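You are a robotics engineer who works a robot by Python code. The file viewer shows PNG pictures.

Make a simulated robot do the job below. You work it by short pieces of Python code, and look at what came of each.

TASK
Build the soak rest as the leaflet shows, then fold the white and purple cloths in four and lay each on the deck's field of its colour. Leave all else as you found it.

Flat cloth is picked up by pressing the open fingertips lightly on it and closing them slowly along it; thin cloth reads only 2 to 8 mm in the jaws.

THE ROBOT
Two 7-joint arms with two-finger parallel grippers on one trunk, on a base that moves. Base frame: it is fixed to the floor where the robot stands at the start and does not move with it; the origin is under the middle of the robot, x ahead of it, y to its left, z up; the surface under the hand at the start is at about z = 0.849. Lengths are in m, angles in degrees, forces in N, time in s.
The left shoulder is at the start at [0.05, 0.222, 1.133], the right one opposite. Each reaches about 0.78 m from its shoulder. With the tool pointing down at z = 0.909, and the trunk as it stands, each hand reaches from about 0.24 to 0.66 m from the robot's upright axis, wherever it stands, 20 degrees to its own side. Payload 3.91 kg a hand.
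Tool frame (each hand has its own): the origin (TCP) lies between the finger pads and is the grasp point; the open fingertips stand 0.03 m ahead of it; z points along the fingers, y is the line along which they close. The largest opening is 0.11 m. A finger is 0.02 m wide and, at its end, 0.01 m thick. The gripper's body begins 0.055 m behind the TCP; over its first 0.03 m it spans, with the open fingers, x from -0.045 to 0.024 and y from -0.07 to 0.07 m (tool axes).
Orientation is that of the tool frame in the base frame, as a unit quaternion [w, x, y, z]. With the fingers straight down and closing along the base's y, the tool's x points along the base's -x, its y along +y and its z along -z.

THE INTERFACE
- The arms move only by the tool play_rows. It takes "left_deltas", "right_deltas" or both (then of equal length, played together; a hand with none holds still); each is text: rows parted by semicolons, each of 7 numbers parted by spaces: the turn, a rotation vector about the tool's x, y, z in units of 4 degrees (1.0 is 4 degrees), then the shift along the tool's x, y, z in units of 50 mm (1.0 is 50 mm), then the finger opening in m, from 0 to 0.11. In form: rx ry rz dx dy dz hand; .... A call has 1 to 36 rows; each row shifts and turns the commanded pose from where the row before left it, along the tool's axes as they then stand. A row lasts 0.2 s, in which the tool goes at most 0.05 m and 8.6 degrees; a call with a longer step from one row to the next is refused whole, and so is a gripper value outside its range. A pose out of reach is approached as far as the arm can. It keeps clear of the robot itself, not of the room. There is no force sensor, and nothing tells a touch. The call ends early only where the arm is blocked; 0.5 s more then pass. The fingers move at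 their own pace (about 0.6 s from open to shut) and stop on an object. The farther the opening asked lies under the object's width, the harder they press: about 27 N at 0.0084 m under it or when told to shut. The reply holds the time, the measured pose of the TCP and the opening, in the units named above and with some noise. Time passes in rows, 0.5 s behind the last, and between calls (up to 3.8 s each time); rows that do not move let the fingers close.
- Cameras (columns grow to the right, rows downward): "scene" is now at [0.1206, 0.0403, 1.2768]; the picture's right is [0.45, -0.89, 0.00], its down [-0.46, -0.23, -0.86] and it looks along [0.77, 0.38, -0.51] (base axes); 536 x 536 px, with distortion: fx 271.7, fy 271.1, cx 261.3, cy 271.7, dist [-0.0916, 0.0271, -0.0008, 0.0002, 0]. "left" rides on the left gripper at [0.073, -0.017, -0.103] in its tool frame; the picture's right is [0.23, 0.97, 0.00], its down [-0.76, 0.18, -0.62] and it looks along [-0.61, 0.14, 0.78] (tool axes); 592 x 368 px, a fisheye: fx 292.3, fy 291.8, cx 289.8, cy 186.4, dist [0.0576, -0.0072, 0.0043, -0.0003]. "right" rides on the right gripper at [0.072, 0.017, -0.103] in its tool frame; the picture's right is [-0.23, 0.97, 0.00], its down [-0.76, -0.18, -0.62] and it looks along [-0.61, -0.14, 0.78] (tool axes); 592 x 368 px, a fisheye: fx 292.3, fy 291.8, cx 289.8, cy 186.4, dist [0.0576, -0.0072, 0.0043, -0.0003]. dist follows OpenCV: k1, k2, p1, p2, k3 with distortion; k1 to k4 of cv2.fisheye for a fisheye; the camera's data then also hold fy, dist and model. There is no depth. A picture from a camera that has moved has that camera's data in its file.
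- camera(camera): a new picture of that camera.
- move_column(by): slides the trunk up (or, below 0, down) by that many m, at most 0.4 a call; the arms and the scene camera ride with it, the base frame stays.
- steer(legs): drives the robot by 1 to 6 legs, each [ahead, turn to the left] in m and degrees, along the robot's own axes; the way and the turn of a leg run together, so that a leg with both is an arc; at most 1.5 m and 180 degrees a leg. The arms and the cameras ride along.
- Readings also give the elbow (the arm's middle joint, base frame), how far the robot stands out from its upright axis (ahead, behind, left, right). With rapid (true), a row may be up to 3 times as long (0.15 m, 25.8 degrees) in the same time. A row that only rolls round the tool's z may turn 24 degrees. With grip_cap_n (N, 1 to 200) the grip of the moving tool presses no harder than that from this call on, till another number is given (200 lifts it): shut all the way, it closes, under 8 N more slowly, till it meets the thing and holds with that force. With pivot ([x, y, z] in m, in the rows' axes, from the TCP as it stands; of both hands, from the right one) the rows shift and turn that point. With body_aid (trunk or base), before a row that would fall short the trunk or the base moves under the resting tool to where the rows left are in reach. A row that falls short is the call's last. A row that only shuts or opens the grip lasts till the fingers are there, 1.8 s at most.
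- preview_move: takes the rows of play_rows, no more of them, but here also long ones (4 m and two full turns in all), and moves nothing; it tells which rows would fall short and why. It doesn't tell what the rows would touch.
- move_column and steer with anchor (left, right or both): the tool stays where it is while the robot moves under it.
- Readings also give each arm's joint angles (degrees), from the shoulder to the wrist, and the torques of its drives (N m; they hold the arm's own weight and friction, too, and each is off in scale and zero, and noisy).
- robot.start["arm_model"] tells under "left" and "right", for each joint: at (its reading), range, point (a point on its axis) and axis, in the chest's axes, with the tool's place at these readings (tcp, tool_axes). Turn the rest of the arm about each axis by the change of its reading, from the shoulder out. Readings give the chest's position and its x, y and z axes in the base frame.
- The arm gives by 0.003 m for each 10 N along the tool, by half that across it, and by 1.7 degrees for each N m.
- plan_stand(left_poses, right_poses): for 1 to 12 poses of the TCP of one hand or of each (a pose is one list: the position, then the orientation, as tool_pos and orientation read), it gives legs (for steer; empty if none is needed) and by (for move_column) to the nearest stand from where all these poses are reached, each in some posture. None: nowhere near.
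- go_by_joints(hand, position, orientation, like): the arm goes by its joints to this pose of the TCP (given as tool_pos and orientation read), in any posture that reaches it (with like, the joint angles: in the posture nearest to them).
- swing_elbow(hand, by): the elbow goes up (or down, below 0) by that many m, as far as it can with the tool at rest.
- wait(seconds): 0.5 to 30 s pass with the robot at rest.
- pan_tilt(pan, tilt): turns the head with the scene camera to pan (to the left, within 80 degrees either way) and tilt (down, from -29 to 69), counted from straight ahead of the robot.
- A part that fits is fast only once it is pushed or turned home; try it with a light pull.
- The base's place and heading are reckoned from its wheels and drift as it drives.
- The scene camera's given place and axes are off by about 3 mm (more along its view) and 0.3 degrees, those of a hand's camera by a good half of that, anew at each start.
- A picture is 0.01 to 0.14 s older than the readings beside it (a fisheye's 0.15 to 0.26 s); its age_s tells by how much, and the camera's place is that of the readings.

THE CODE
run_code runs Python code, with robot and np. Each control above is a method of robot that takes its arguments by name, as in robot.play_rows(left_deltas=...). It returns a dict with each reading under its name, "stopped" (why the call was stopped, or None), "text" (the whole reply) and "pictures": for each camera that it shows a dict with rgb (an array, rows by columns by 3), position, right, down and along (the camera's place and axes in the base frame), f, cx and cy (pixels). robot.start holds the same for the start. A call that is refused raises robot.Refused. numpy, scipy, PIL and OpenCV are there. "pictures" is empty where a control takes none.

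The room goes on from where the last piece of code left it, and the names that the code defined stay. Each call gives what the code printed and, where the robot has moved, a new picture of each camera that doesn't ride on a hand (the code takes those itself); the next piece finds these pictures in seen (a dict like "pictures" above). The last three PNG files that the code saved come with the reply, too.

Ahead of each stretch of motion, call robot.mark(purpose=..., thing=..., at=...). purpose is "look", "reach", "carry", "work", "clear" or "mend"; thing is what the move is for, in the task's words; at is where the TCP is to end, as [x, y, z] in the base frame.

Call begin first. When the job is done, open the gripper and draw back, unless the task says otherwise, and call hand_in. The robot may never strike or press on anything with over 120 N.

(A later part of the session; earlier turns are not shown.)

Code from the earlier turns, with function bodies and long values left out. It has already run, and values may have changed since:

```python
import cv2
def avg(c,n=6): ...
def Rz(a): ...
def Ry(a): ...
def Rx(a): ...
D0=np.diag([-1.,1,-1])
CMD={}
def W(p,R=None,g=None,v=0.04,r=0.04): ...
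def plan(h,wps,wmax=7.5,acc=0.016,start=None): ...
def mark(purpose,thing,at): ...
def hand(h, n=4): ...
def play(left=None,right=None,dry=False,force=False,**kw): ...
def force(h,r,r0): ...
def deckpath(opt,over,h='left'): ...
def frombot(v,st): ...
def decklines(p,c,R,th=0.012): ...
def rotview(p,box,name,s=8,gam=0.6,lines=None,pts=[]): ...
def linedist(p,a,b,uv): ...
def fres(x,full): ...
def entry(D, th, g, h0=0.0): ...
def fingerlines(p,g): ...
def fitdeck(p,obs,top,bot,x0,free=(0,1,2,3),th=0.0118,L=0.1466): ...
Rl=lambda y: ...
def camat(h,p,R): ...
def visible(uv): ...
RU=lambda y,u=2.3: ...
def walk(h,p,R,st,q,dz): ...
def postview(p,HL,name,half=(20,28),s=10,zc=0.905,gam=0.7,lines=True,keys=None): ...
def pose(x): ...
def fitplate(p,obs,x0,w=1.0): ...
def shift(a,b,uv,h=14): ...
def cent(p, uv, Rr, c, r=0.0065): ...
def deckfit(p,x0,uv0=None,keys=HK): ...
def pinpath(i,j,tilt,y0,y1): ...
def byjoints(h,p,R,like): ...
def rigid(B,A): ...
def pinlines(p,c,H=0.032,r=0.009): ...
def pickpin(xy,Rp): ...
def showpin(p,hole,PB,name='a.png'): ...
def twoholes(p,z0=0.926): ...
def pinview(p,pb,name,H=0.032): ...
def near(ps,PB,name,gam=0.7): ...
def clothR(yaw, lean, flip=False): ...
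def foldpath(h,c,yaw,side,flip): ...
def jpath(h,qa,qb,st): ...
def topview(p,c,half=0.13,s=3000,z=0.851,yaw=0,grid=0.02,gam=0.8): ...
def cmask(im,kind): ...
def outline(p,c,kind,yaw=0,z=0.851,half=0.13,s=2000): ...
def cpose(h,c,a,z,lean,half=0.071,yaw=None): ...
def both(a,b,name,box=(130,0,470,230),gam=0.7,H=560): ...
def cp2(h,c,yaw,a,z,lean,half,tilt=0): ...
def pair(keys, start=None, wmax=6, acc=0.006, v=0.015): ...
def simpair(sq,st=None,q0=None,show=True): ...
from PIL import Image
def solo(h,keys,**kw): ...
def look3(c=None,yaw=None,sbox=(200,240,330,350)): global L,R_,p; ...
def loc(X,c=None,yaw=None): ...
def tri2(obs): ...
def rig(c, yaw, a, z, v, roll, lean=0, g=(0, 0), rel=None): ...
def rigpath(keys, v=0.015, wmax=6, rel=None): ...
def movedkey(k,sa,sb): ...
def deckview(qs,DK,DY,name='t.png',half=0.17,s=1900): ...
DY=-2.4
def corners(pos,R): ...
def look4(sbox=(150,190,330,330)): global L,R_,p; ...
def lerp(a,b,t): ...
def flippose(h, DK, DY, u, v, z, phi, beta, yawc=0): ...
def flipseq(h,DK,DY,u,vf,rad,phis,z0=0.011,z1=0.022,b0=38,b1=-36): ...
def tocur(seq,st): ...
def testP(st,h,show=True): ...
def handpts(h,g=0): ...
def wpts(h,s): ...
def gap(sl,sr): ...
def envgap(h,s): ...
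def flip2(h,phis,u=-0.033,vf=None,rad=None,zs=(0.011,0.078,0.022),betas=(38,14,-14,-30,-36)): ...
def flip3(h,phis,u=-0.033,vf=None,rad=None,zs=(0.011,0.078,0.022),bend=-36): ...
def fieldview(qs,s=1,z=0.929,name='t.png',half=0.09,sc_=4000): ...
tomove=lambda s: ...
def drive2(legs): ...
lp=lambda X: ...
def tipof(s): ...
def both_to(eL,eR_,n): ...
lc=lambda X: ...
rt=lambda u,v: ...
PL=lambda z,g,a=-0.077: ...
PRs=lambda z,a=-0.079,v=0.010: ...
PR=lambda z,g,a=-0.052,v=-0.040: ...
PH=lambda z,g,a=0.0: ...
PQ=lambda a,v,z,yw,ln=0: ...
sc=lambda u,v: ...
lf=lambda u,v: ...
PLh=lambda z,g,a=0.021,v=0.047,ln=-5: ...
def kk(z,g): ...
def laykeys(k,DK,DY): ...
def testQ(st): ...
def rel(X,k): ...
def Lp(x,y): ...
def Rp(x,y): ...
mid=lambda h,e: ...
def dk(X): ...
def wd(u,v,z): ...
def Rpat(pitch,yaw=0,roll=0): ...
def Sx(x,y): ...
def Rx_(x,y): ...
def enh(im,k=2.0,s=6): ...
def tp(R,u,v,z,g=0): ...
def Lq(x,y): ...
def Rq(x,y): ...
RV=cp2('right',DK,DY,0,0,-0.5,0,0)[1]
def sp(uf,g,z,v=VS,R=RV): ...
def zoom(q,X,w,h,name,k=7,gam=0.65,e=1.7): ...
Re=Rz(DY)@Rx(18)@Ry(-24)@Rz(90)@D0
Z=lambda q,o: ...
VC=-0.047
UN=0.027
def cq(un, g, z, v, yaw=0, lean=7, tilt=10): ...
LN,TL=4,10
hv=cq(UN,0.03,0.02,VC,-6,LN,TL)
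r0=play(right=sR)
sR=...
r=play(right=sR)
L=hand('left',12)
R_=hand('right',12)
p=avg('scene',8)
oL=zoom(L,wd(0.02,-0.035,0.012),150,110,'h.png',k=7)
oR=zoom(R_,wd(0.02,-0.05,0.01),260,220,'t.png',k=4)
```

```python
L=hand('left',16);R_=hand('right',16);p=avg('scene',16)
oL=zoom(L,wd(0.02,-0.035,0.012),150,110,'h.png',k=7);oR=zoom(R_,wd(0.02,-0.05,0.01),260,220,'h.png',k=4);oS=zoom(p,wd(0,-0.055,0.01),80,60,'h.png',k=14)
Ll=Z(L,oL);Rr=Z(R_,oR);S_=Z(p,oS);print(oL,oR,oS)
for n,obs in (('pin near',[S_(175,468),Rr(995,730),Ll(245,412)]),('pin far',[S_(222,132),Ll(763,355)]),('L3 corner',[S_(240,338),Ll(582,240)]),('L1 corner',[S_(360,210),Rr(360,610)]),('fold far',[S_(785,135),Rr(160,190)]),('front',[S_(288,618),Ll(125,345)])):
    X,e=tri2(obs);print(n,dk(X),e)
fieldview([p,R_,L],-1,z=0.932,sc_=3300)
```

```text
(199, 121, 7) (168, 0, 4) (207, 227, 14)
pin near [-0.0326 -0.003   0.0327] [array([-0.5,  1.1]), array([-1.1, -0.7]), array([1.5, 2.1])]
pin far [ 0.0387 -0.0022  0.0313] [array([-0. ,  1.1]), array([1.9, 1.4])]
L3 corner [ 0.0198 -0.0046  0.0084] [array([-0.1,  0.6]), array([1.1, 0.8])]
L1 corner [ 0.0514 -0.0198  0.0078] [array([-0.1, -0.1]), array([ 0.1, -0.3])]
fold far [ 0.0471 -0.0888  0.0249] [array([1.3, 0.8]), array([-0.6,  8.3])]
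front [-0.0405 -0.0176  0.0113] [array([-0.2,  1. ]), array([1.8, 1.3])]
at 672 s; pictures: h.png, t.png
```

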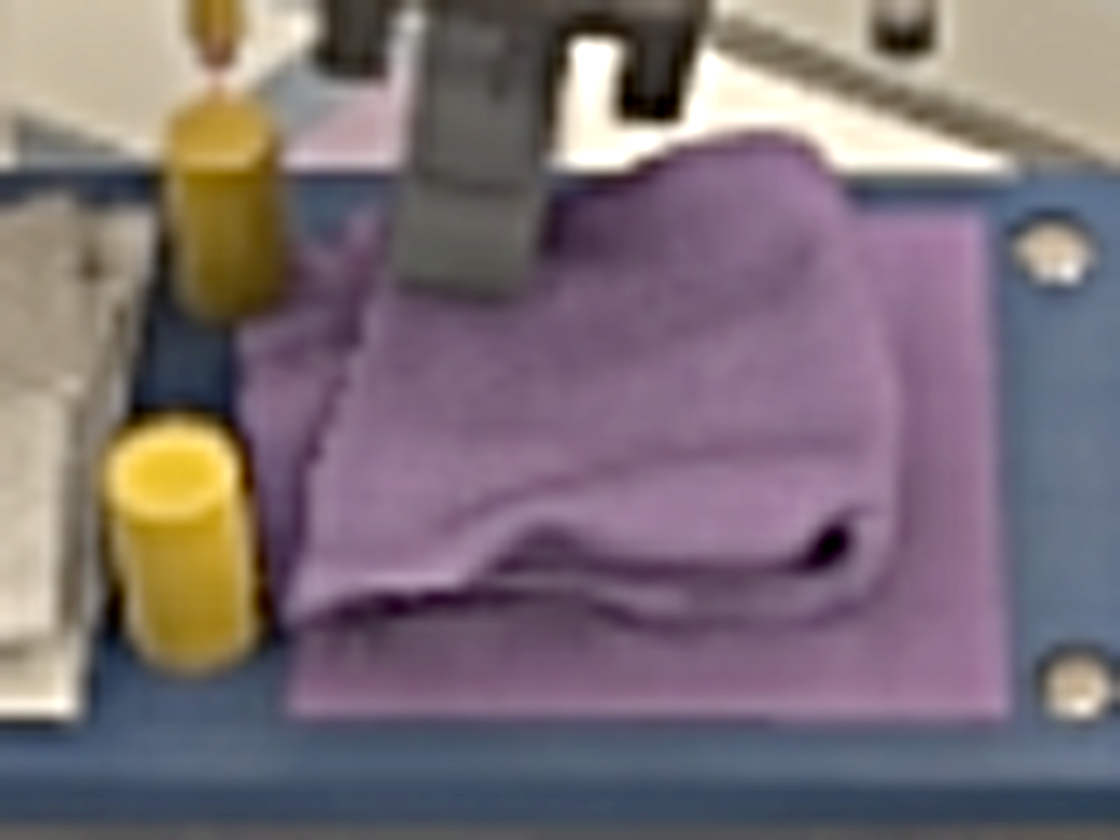

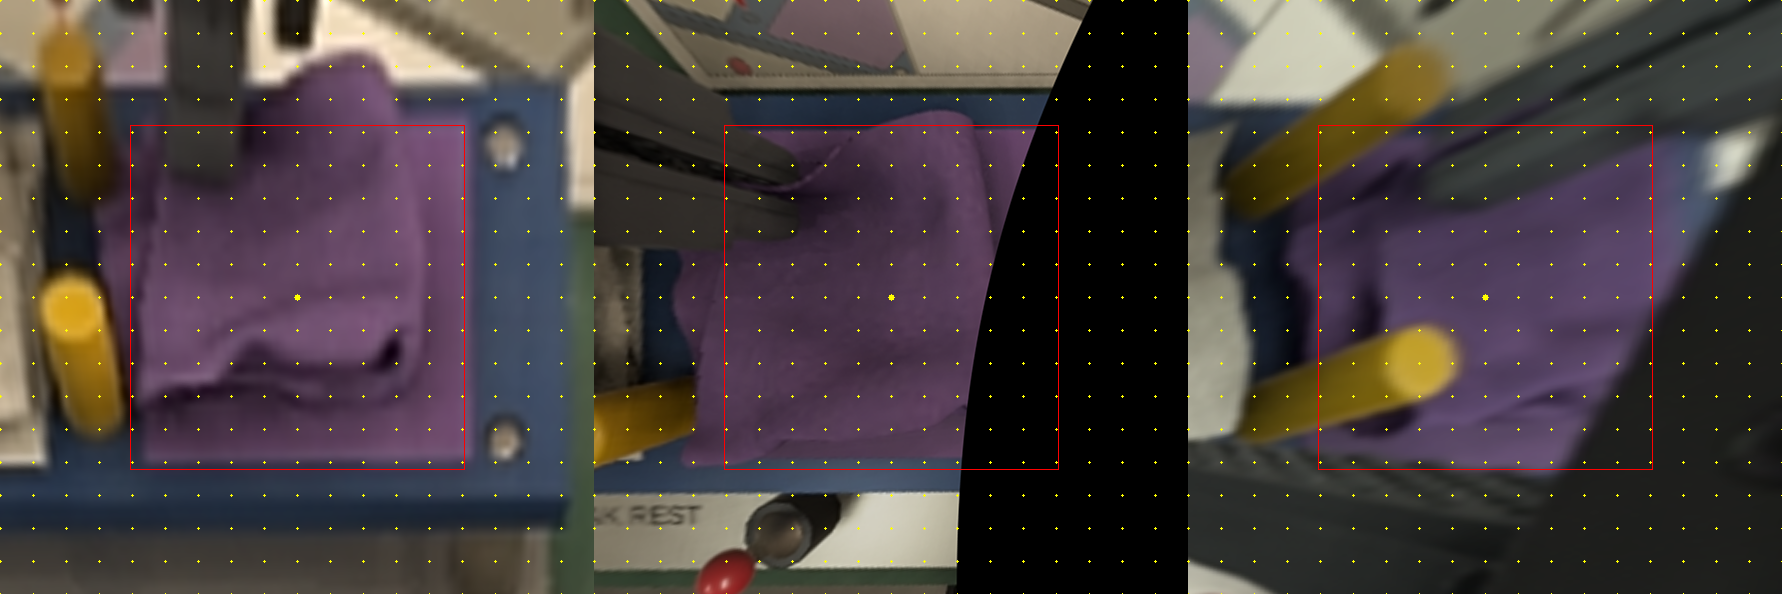

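```python
v0=VC+0.013
sR=[cq(u,0,z,v,y,LN,TL) for u,z,v,y in ((UN+0.001,0.013,v0+0.001,-1),(UN+0.001,0.009,v0+0.001,-1),(UN+0.001,0.0065,v0+0.001,-1),(UN+0.001,0.006,v0+0.001,-1),(UN+0.0005,0.006,v0-0.002,-2),(UN,0.006,v0-0.005,-3.5),(UN-0.0005,0.006,v0-0.008,-5),(UN-0.001,0.006,v0-0.010,-6))]
r=play(right=sR);print(np.round(force('right',r,r0),1))
L=hand('left',12);R_=hand('right',12);p=avg('scene',8)
oL=zoom(L,wd(0.02,-0.035,0.012),150,110,'h.png',k=7);zoom(p,wd(0,-0.055,0.01),80,60,'s.png',k=14);fieldview([p,R_,L],-1,z=0.932,sc_=3300)
```

```text
t 673.6 stopped None stand [ 0.092   0.0091 -1.7133  1.2116]
  right [0.6283 0.0263 0.9643] err mm [ 1.5 -2.1  1.8] rot [ 0.5 -0.2 -0.7] grip 0.0025 q [78.5, 5.0, -82.8, 62.2, 78.0, -78.7, -26.5] tq [10.8, -1.49, 2.78, 0.92, -0.04, -0.29, 0.06] elbow [0.4289, -0.231, 1.156]
[-0.5 -0.3 -3. ]
at 674 s; pictures: scene, h.png, s.png, t.png
```

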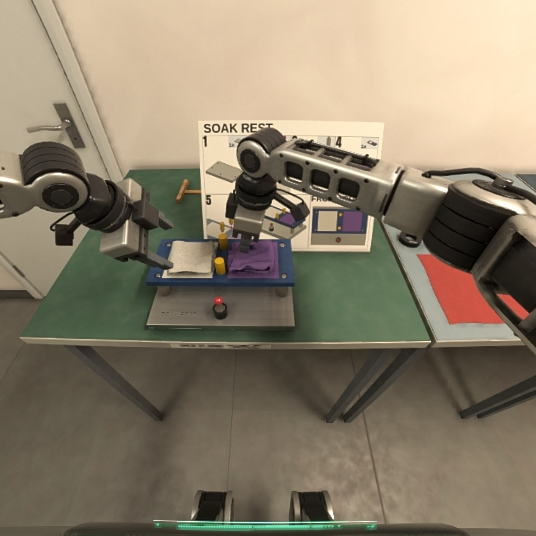

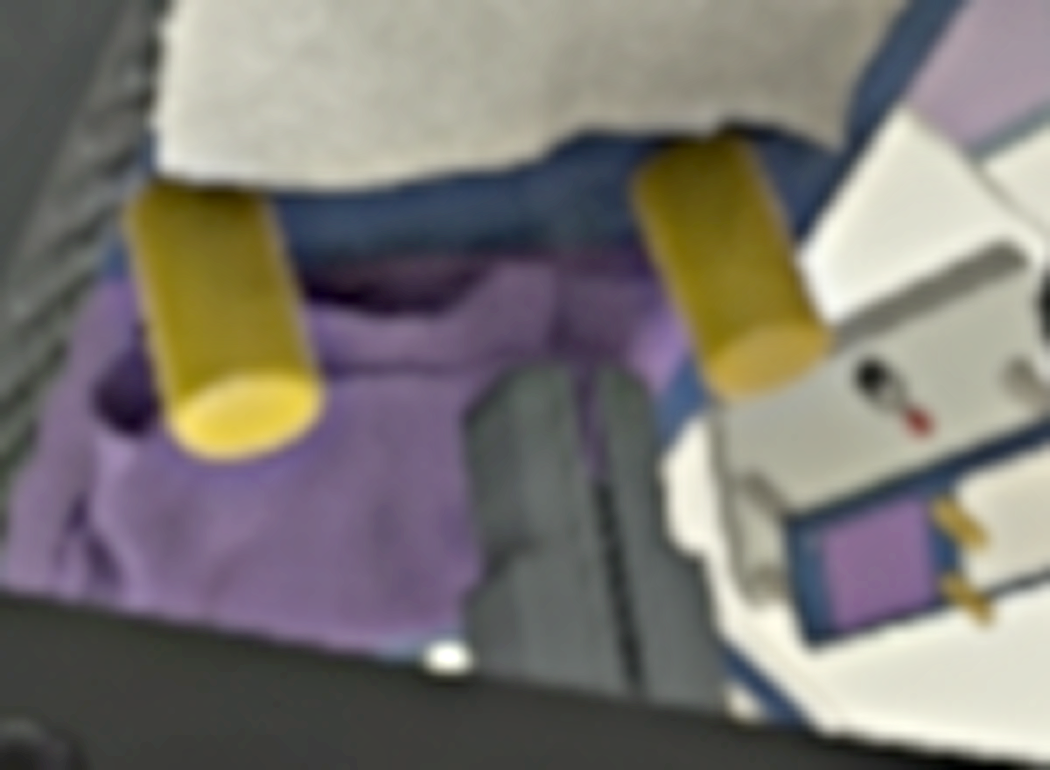

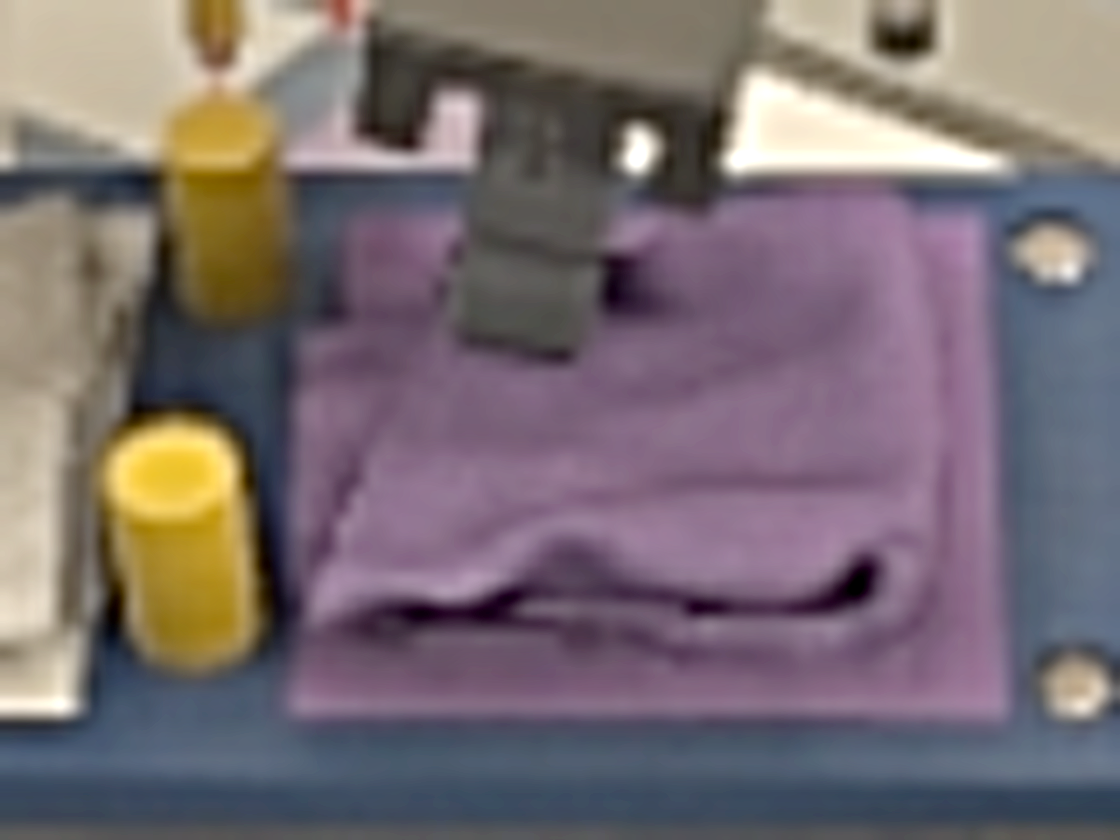

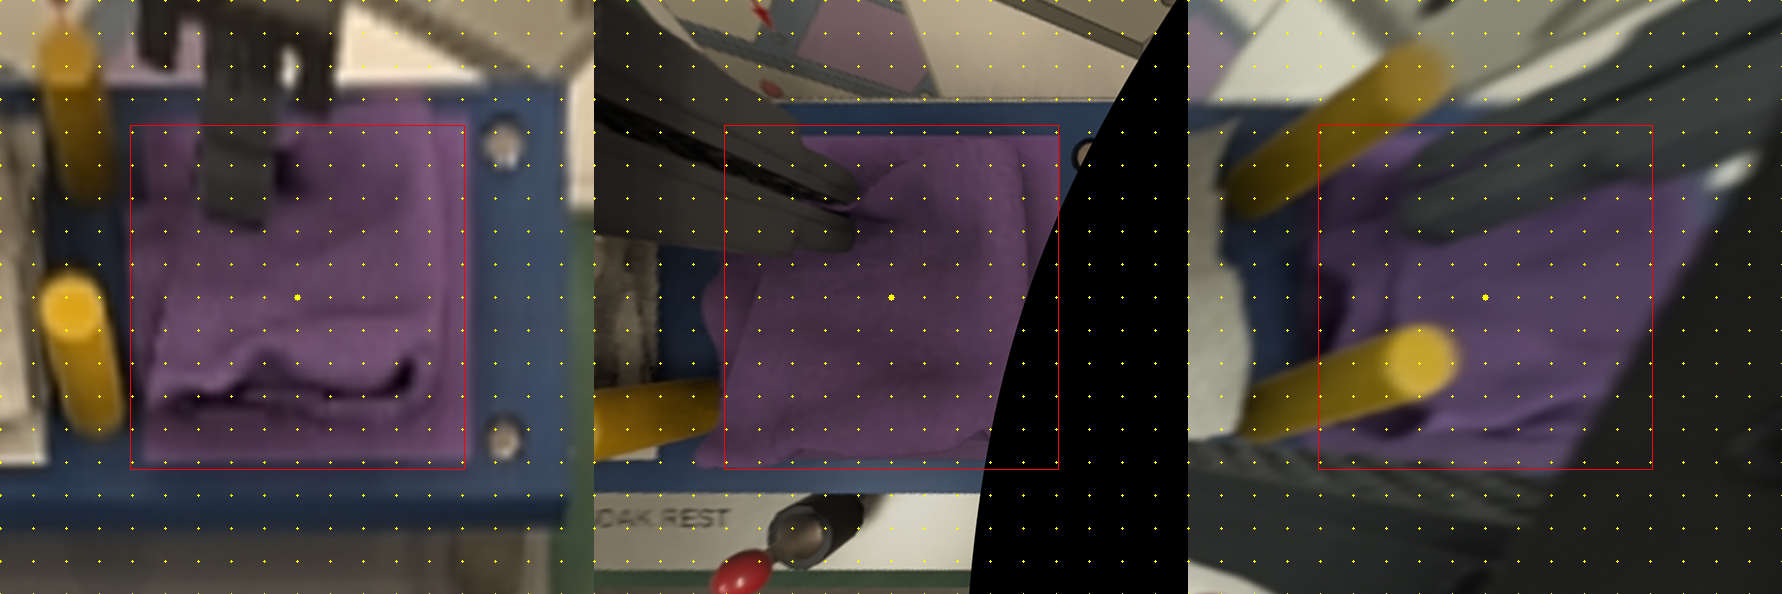

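```python
v1=v0-0.010
sR=[cq(UN-0.001,g,z,v1,-6,LN,TL) for g,z in ((0.008,0.006),(0.016,0.007),(0.018,0.009))]
hv=sp(-0.026,0.016,0.032,-0.028)
sR+=plan('right',[W(cq(UN-0.004,0.018,0.036,v1,-6,LN,TL)[0],sR[-1][1],0.018,v=0.015,r=0.012),W(hv[0],RV,0.016,v=0.02)],start=sR[-1])
mark('clear','purple cloth',hv[0])
r0=play(right=sR)
L=hand('left',12);R_=hand('right',12);p=avg('scene',8)
oL=zoom(L,wd(0.02,-0.035,0.012),150,110,'h.png',k=7);oR=zoom(R_,wd(0.01,-0.04,0.01),240,180,'s.png',k=4.5);fieldview([p,R_,L],-1,z=0.932,sc_=3300);print(oL,oR)
```

```text
t 676.0 stopped None stand [ 0.0923  0.0089 -1.7133  1.2133]
  right [0.5889 0.0483 0.9868] err mm [ 2.3 -2.7 -2.2] rot [ 0.7 -0.4 -0.8] grip 0.0164 q [82.7, -1.7, -85.2, 61.0, 81.6, -90.3, -26.2] tq [11.63, -0.65, 3.61, 0.63, 0.02, 0.07, 0.07] elbow [0.4325, -0.1949, 1.1759]
(199, 121, 7) (116, 19, 4.5)
at 676 s; pictures: scene, h.png, s.png, t.png
```

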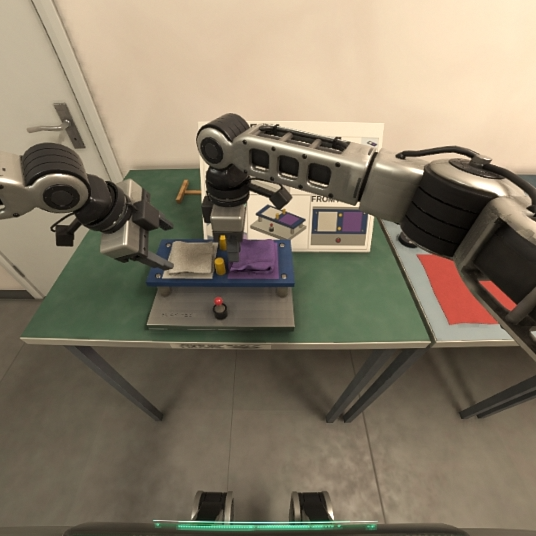

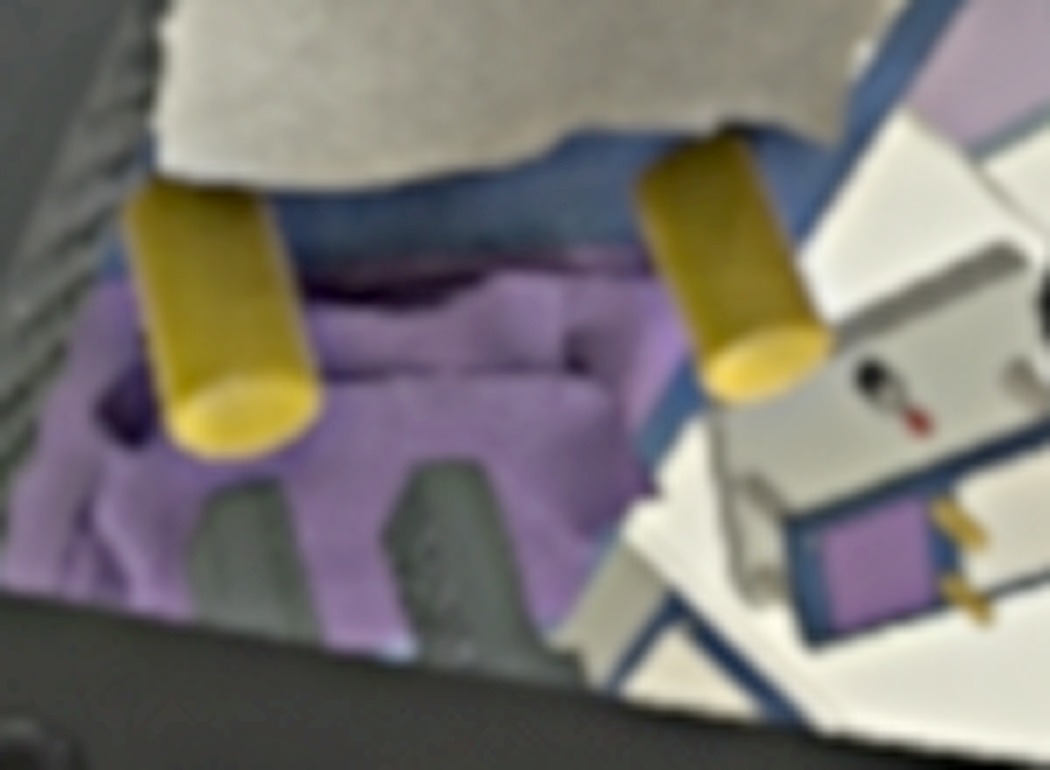

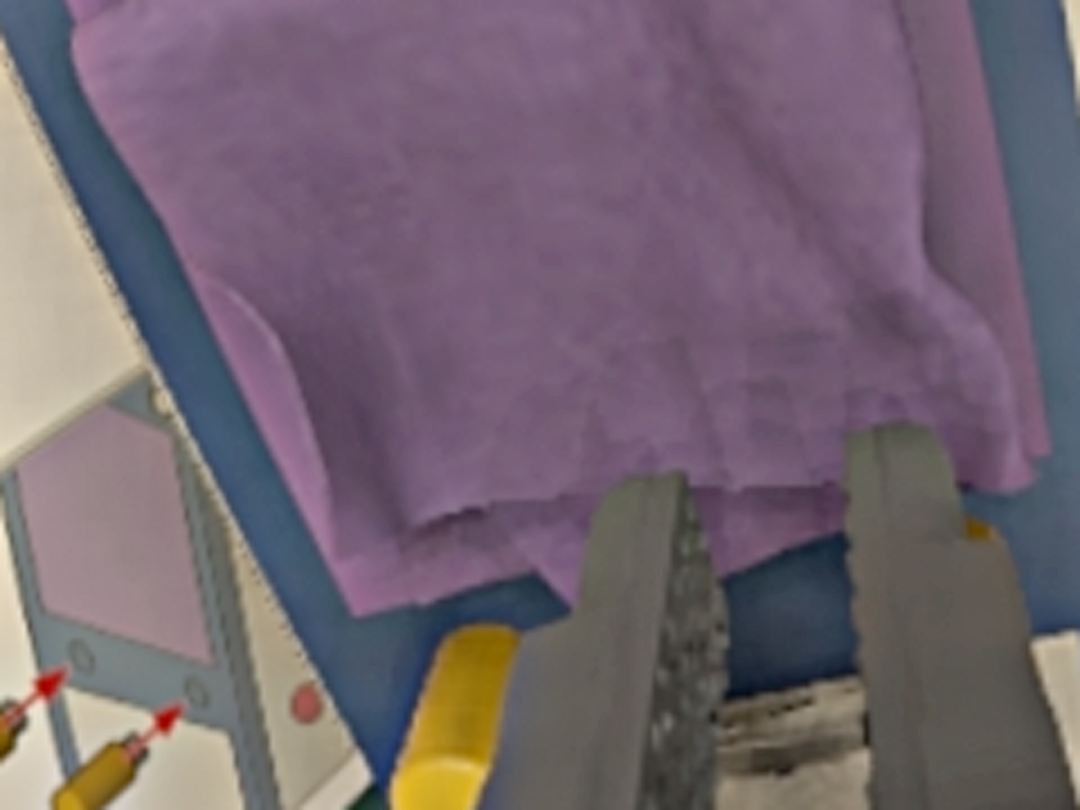

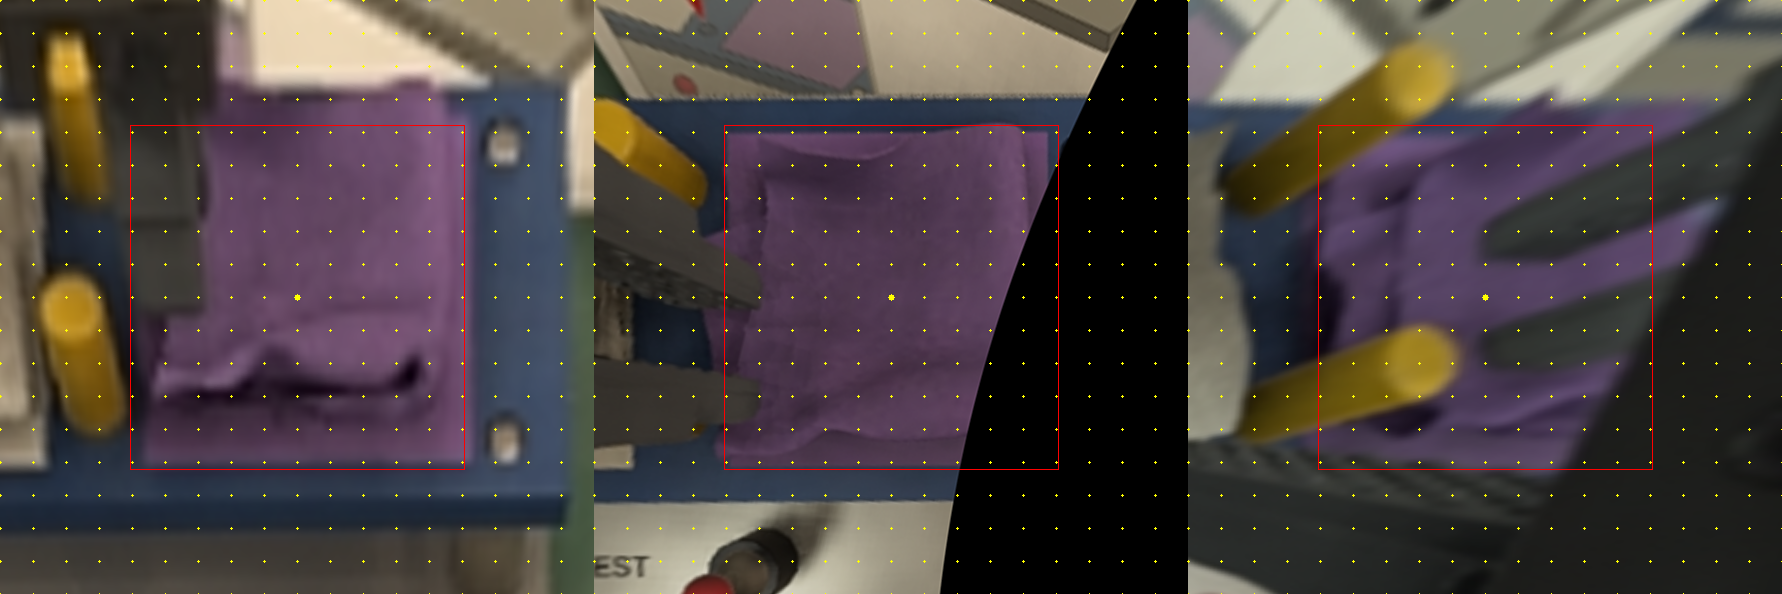

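```python
RS=Rz(DY)@Ry(0.5)@Rx(-2.5)@Rz(90)@D0;print(np.round(RS[:,2],3))
UFs=-0.028;VS=-0.027
sR=[sp(UFs,0.014,z,VS,R) for z,R in ((0.026,RV),(0.018,RS),(0.011,RS),(0.0075,RS),(0.0058,RS),(0.005,RS))]+[sp(UFs-0.002*t,0.014+0.052*t,0.005,VS,RS) for t in np.linspace(0,1,11)[1:]]
sR+=[sR[-1]]*2
print(min(envgap('right',s)['pin'] for s in sR));simpair({'right':sR})
mark('work','purple cloth',sR[-1][0])
r=play(right=sR);print(np.round(force('right',r,r0),1))
L=hand('left',12);R_=hand('right',12)
oL=zoom(L,wd(0.02,-0.035,0.012),150,110,'h.png',k=7);oR=zoom(R_,wd(0,-0.04,0.01),260,200,'s.png',k=4.2);print(oL,oR)
```

```text
[-0.011 -0.043 -0.999]
0.005
   right 18 err 0.0 marg 15 min [ 81  -8 -88  48  80 -91 -33] max [ 82  -2 -86  61  81 -89 -26] wrist r 0.49
t 679.7 stopped None stand [ 0.0921  0.009  -1.7133  1.2133]
  right [0.6077 0.0512 0.9627] err mm [ 0.  -1.3  0.7] rot [ 0.4  0.2 -0.9] grip 0.0661 q [81.1, -7.8, -86.5, 47.7, 79.8, -89.6, -33.1] tq [11.45, -1.53, 2.76, 0.52, -0.15, 0.12, 0.06] elbow [0.4241, -0.1633, 1.1699]
[ 0.5  1.2 -1.3]
(199, 121, 7) (159, 15, 4.2)
at 680 s; pictures: scene, h.png, s.png
```

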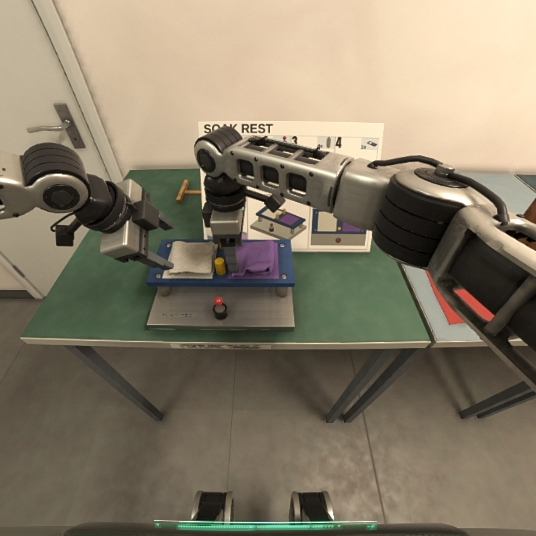

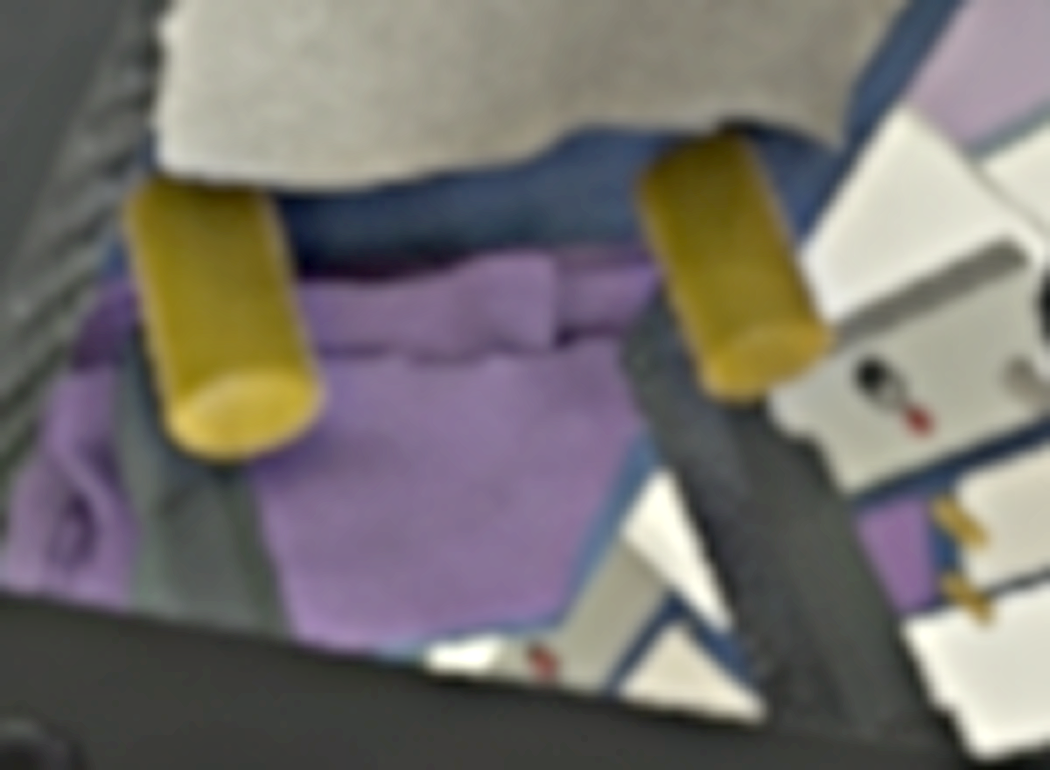

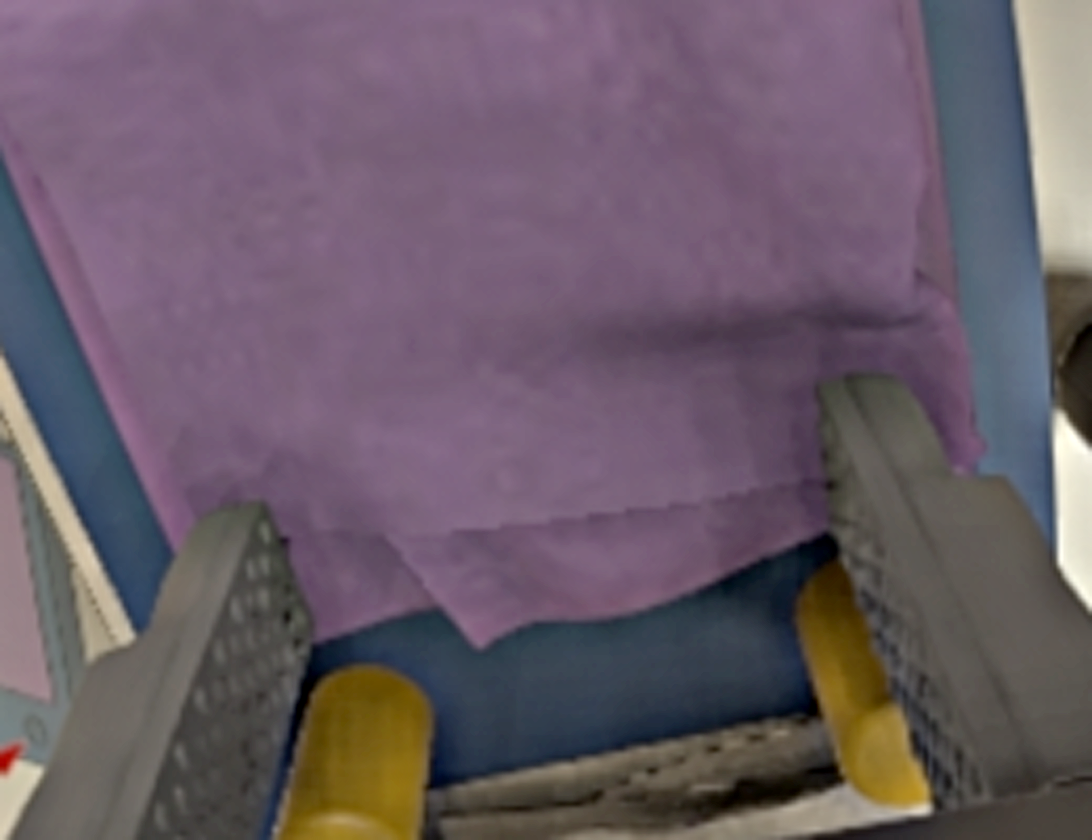

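```python
g=0.066;e0=CMD['right'][0].copy()
e=tp(Re,-0.05,-0.165,0.08,g)
sR=plan('right',[W(e0+[0,-0.002,0.045],RV,g,v=0.02,r=0.015),W(e[0],Re,g,v=0.035)])
print({k:min(envgap('right',s)[k] for s in sR) for k in ('deck','pin','sty','plate')})
mark('clear','purple cloth',e[0])
r=play(right=sR)
L=hand('left',16);R_=hand('right',16);p=avg('scene',16)
oL=zoom(L,wd(0.01,-0.035,0.012),170,110,'h.png',k=7);oR=zoom(R_,wd(0,-0.055,0.01),210,180,'t.png',k=5);oS=zoom(p,wd(0,0,0.01),160,80,'s.png',k=9,e=1.4,gam=0.8);print(oL,oR,oS)
```

```text
{'deck': 0.015, 'pin': 0.009, 'sty': 0.049, 'plate': 0.072}
t 682.0 stopped None stand [ 0.0923  0.009  -1.7076  1.2133]
  right [ 0.5341 -0.0944  1.0316] err mm [-2.  -2.  -1.5] rot [ 0.7 -0.2 -0.8] grip 0.0662 q [77.8, 44.1, -79.6, 120.3, 63.1, -73.2, -7.4] tq [9.05, -0.55, 4.09, 0.45, -0.15, 0.32, 0.03] elbow [0.3532, -0.4134, 1.1679]
(180, 122, 7) (201, 63, 5) (140, 217, 9)
at 682 s; pictures: scene, h.png, t.png, s.png
```

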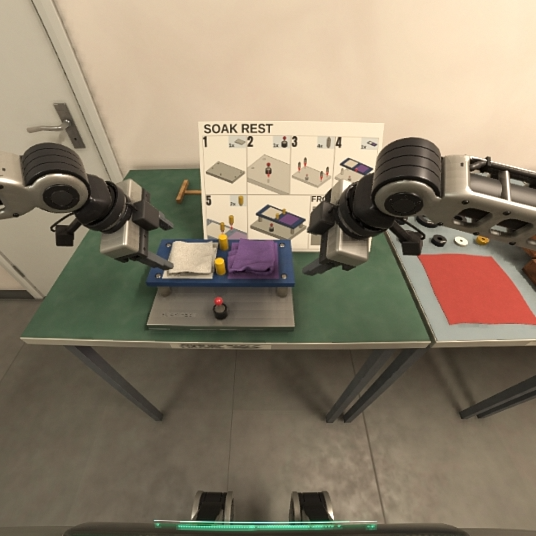

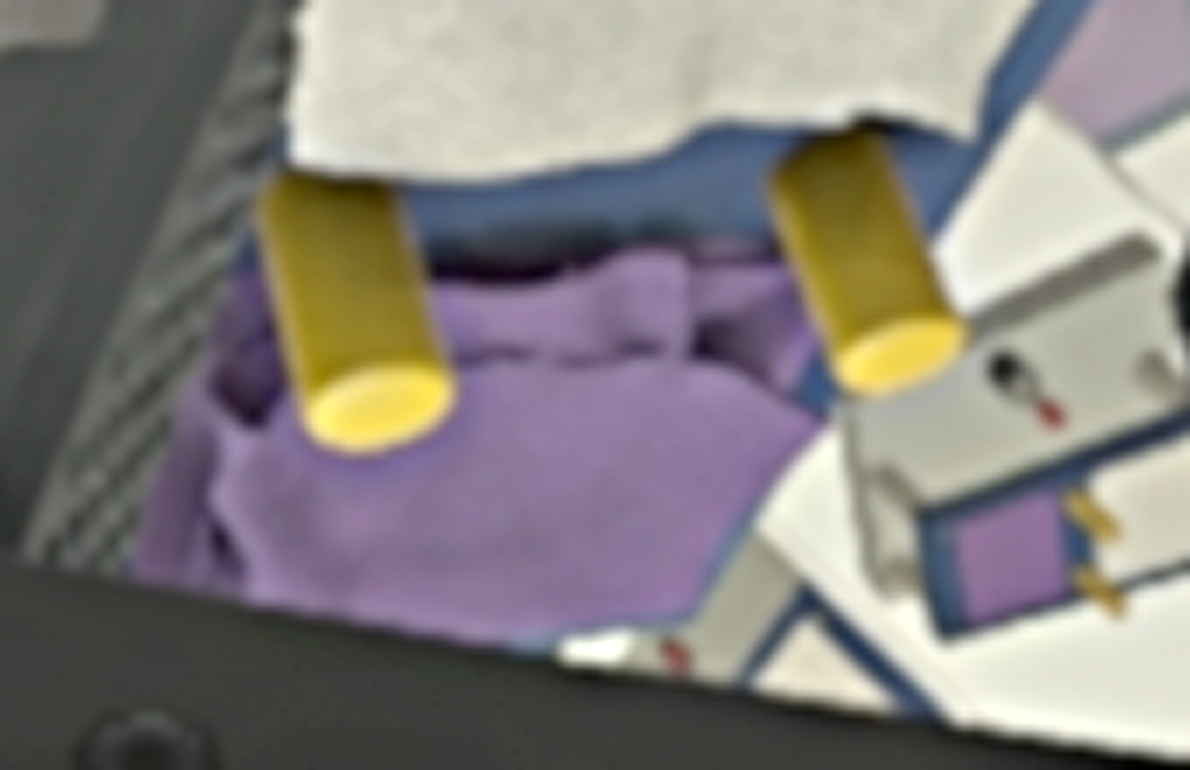

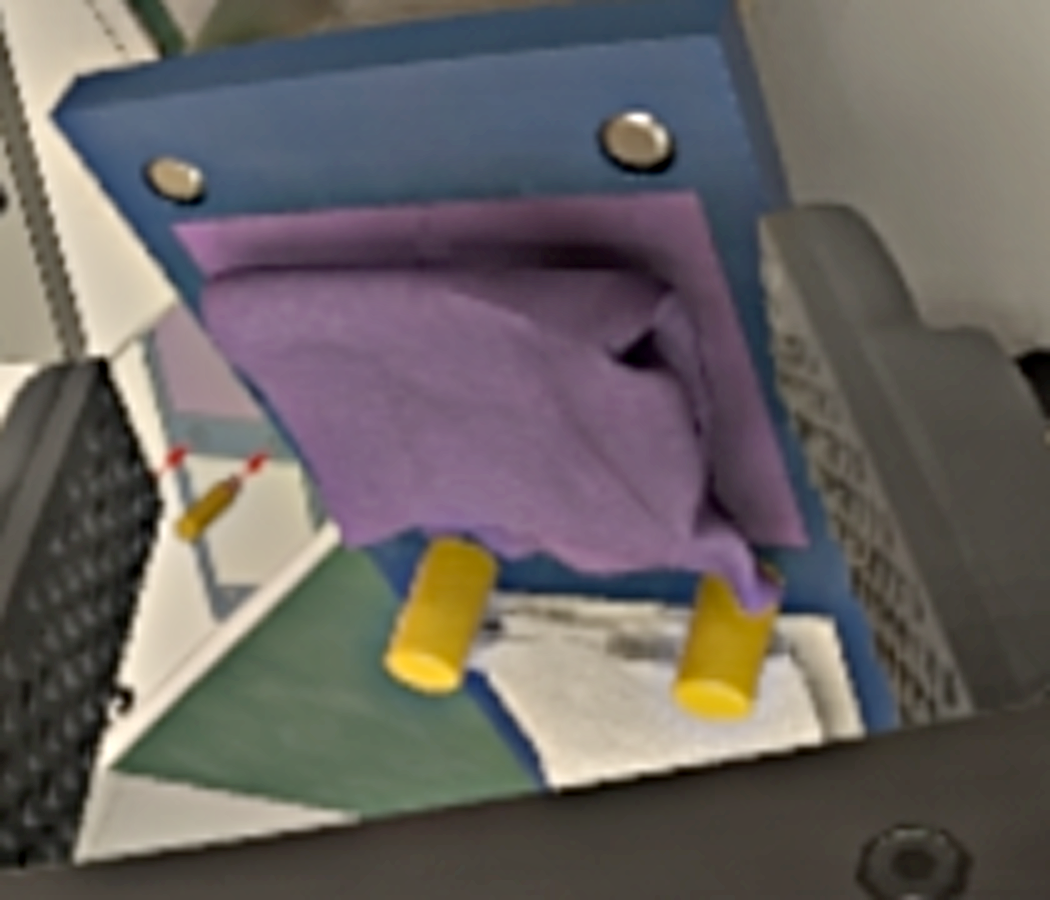

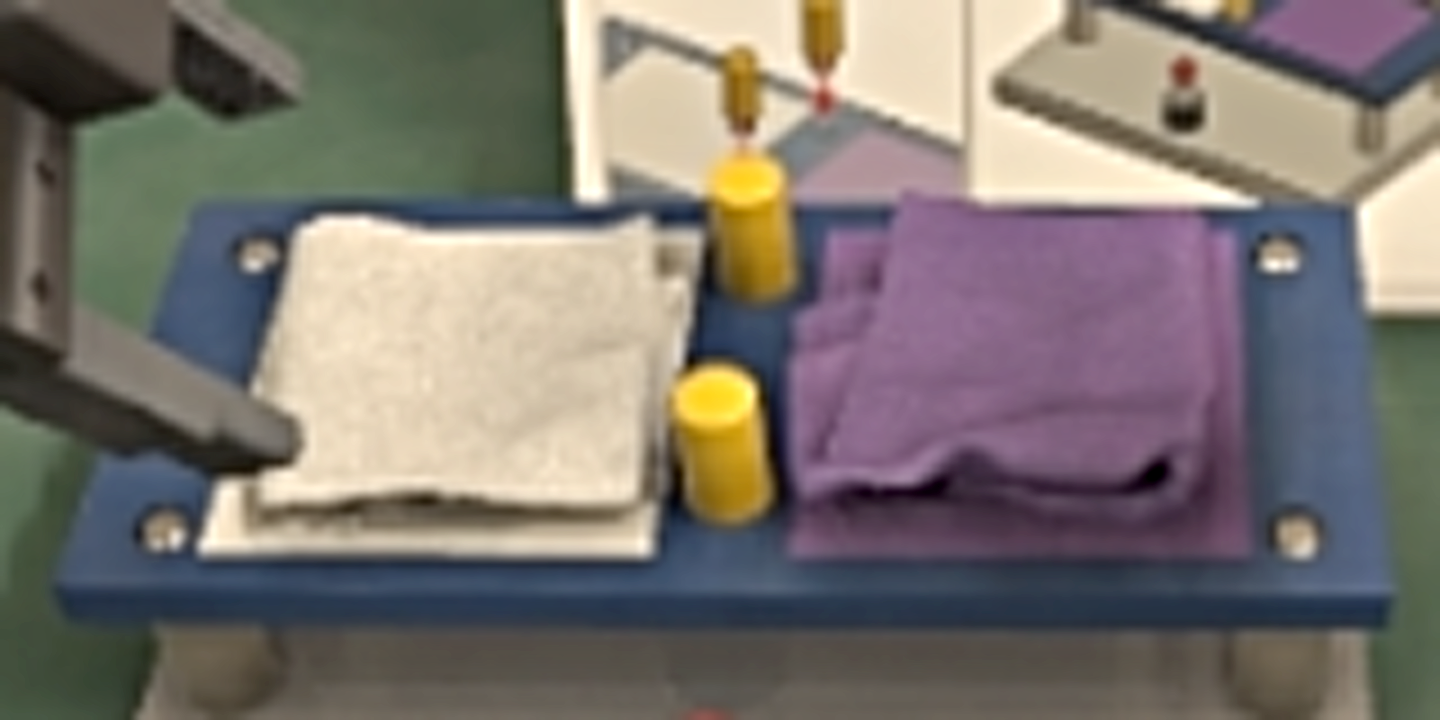

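```python
S_=Z(p,oS);Rr=Z(R_,oR);Ll=Z(L,oL)
for n,obs in (('pin far',[S_(750,180),Rr(424,668),Ll(897,355)]),('pin near',[S_(716,393),Rr(714,697),Ll(377,408)]),('L4 corner',[S_(905,195),Rr(348,547),Ll(830,422)]),('L3 corner',[S_(800,312),Rr(522,556),Ll(688,255)]),('front corner',[S_(805,490),Rr(762,612),Ll(210,385)]),('fold far',[S_(1200,215),Rr(203,300)]),('loop front',[S_(1165,462),Rr(655,335)]),('bump',[S_(965,445),Rr(700,505)])):
    X,e=tri2(obs);print(n,dk(X),e)
s0=robot.start['pictures']['scene']['rgb']
Image.fromarray(np.hstack([cv2.resize(s0,None,fx=1.6,fy=1.6,interpolation=cv2.INTER_CUBIC),cv2.resize(p['rgb'],None,fx=1.6,fy=1.6,interpolation=cv2.INTER_CUBIC)])).save('s.png')
Image.fromarray(np.hstack([L['rgb'],R_['rgb']])).resize((1776,552),Image.LANCZOS).save('h.png')
```

```text
pin far [ 0.038  -0.0026  0.0325] [array([-0.4,  0.7]), array([ 0. , -0.7]), array([1.4, 1.8])]
pin near [-0.0317 -0.0034  0.0325] [array([-0.2,  1. ]), array([ 0.5, -0.2]), array([2.6, 1.7])]
L4 corner [ 0.0458 -0.037   0.0221] [array([-0.6,  0.5]), array([ 0.3, -1.3]), array([1.2, 1.8])]
L3 corner [ 0.0189 -0.013   0.0073] [array([-0.8,  1.2]), array([-1. , -0.6]), array([1., 2.])]
front corner [-0.0451 -0.0207  0.0183] [array([-1. ,  0.5]), array([ 3.2, -2.5]), array([4.7, 3.5])]
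fold far [ 0.0463 -0.1081  0.0168] [array([-0. ,  0.3]), array([-0.5,  0.4])]
loop front [-0.0383 -0.0996  0.0198] [array([0.2, 0.9]), array([-1.8,  1.5])]
bump [-0.0365 -0.0569  0.0227] [array([0.2, 0.9]), array([-1.5,  1.2])]
at 682 s; pictures: s.png, h.png
```

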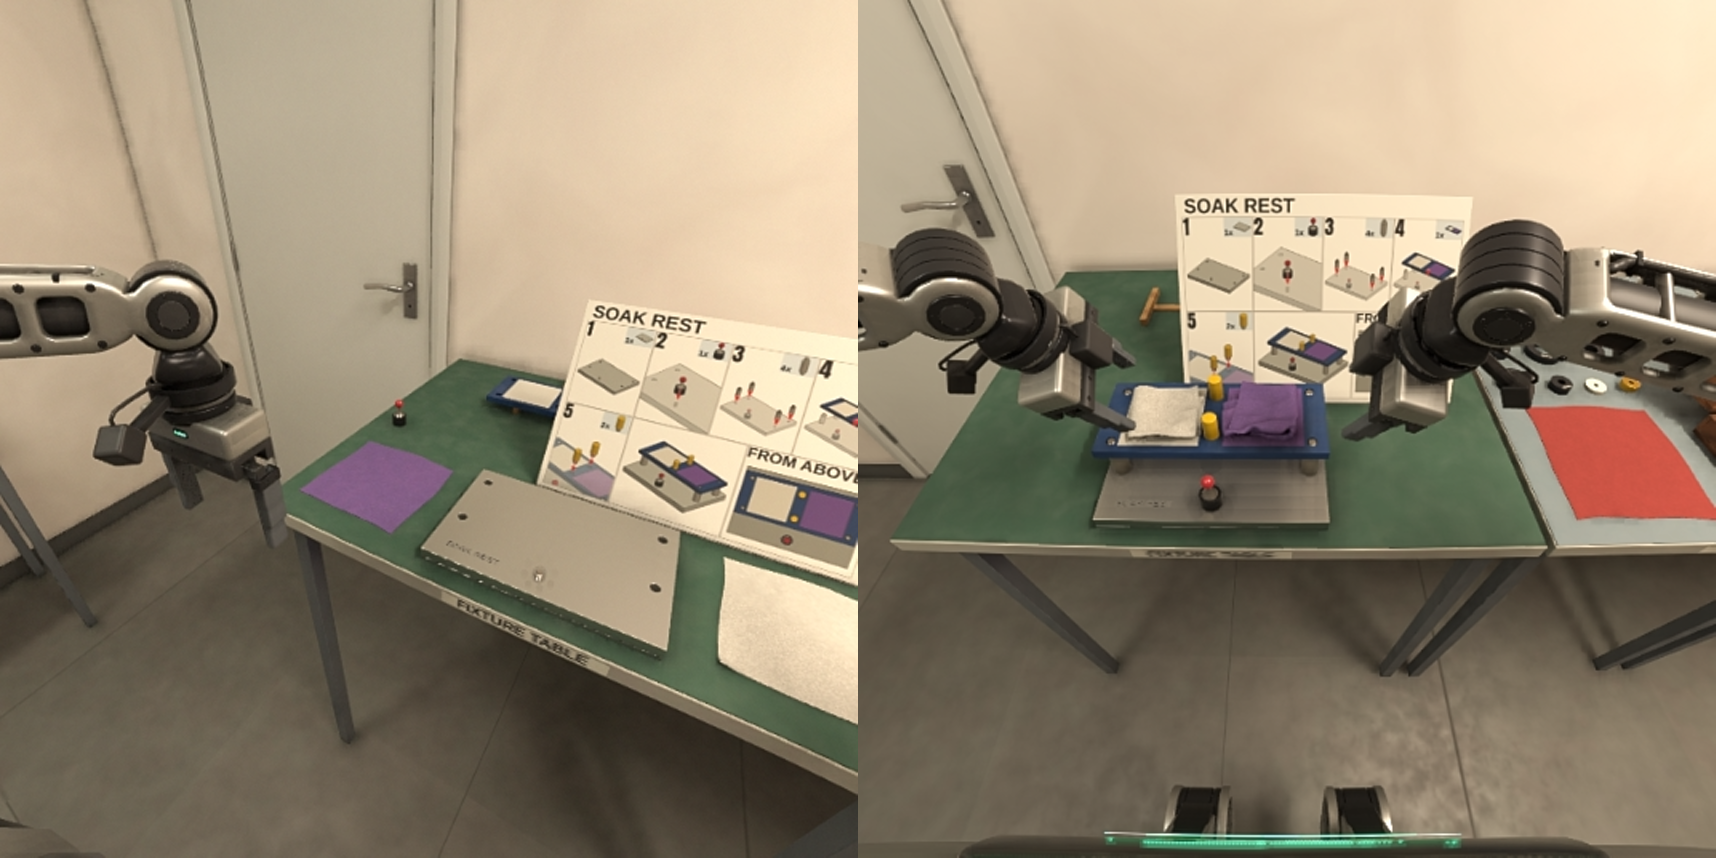

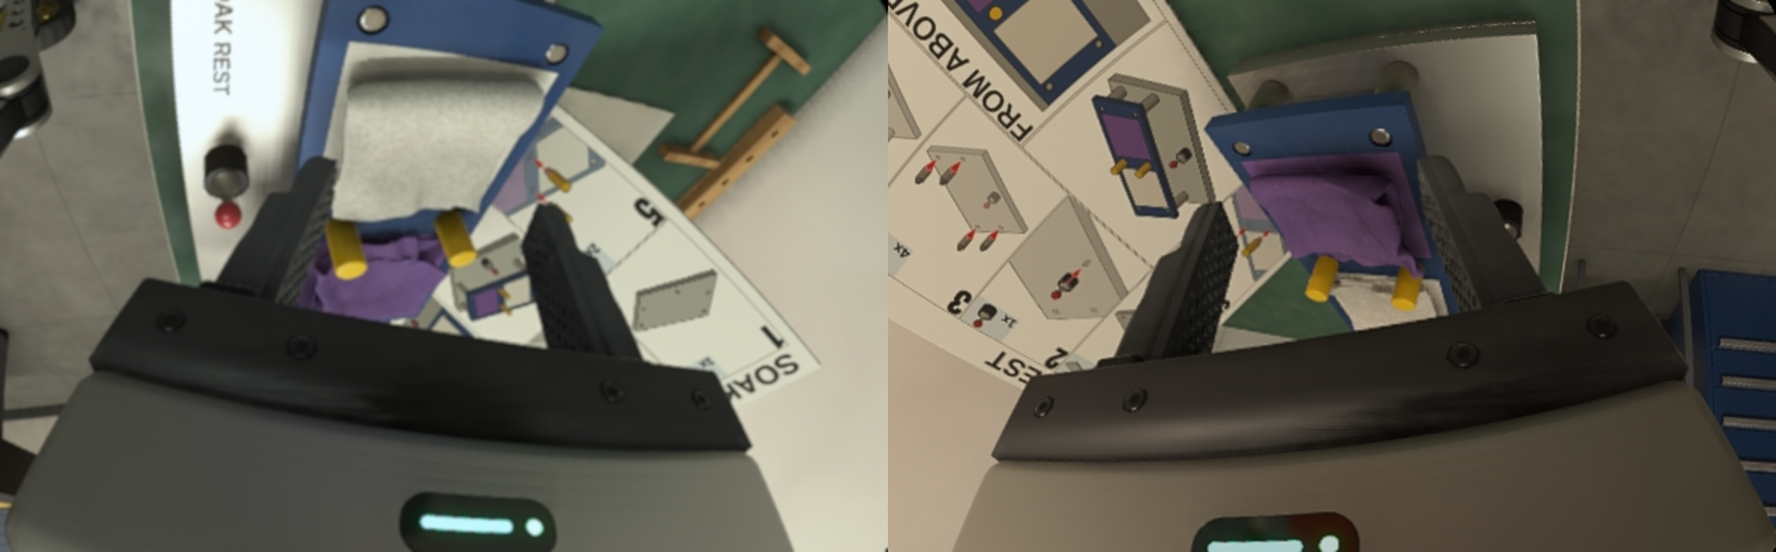

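```python
eL=tp(CMD['left'][1],-0.13,0.19,0.15,0.08);eR=tp(CMD['right'][1],-0.13,-0.26,0.15,0.08)
sL=plan('left',[W(eL[0],eL[1],0.08,v=0.035)]);sR=plan('right',[W(eR[0],eR[1],0.08,v=0.03)])
simpair({'left':sL,'right':sR})
mark('clear','soak rest',eR[0])
r=play(left=sL,right=sR)
p=avg('scene',12);zoom(p,wd(0,0,-0.02),190,130,'s.png',k=7,e=1.3,gam=0.85)
```

```text
left 7 err 0.0 marg 12 min [ 101   60 -108  118   78  -70  -43] max [ 115   89 -102  132   95  -53  -25] wrist r 0.45
   right 7 err 0.0 marg 5 min [ 79  45 -79 121  65 -77 -15] max [ 85  69 -70 139  83 -74  -9] wrist r 0.37
   forearm gap 0.396
t 683.9 stopped None stand [ 0.0906  0.0087 -1.7133  1.2117]
  left [0.4728 0.2801 1.1027] err mm [ 1.1 -2.4 -0.4] rot [ 0.  -0.7 -0.3] grip 0.0785 q [112.1, 88.7, -99.6, 131.8, 94.1, -69.1, -42.9] tq [4.06, -3.43, 7.53, -0.86, 0.01, 0.29, -0.03] elbow [0.1825, 0.5264, 1.2207]
  right [ 0.4492 -0.1853  1.1   ] err mm [-3.  -1.3 -3.1] rot [ 0.6 -0.3 -0.8] grip 0.0793 q [84.9, 69.9, -70.7, 139.6, 82.0, -76.3, -13.6] tq [6.3, -0.29, 3.65, -1.22, -0.22, 0.34, 0.03] elbow [0.2497, -0.4918, 1.2077]
at 684 s; pictures: scene, s.png
```

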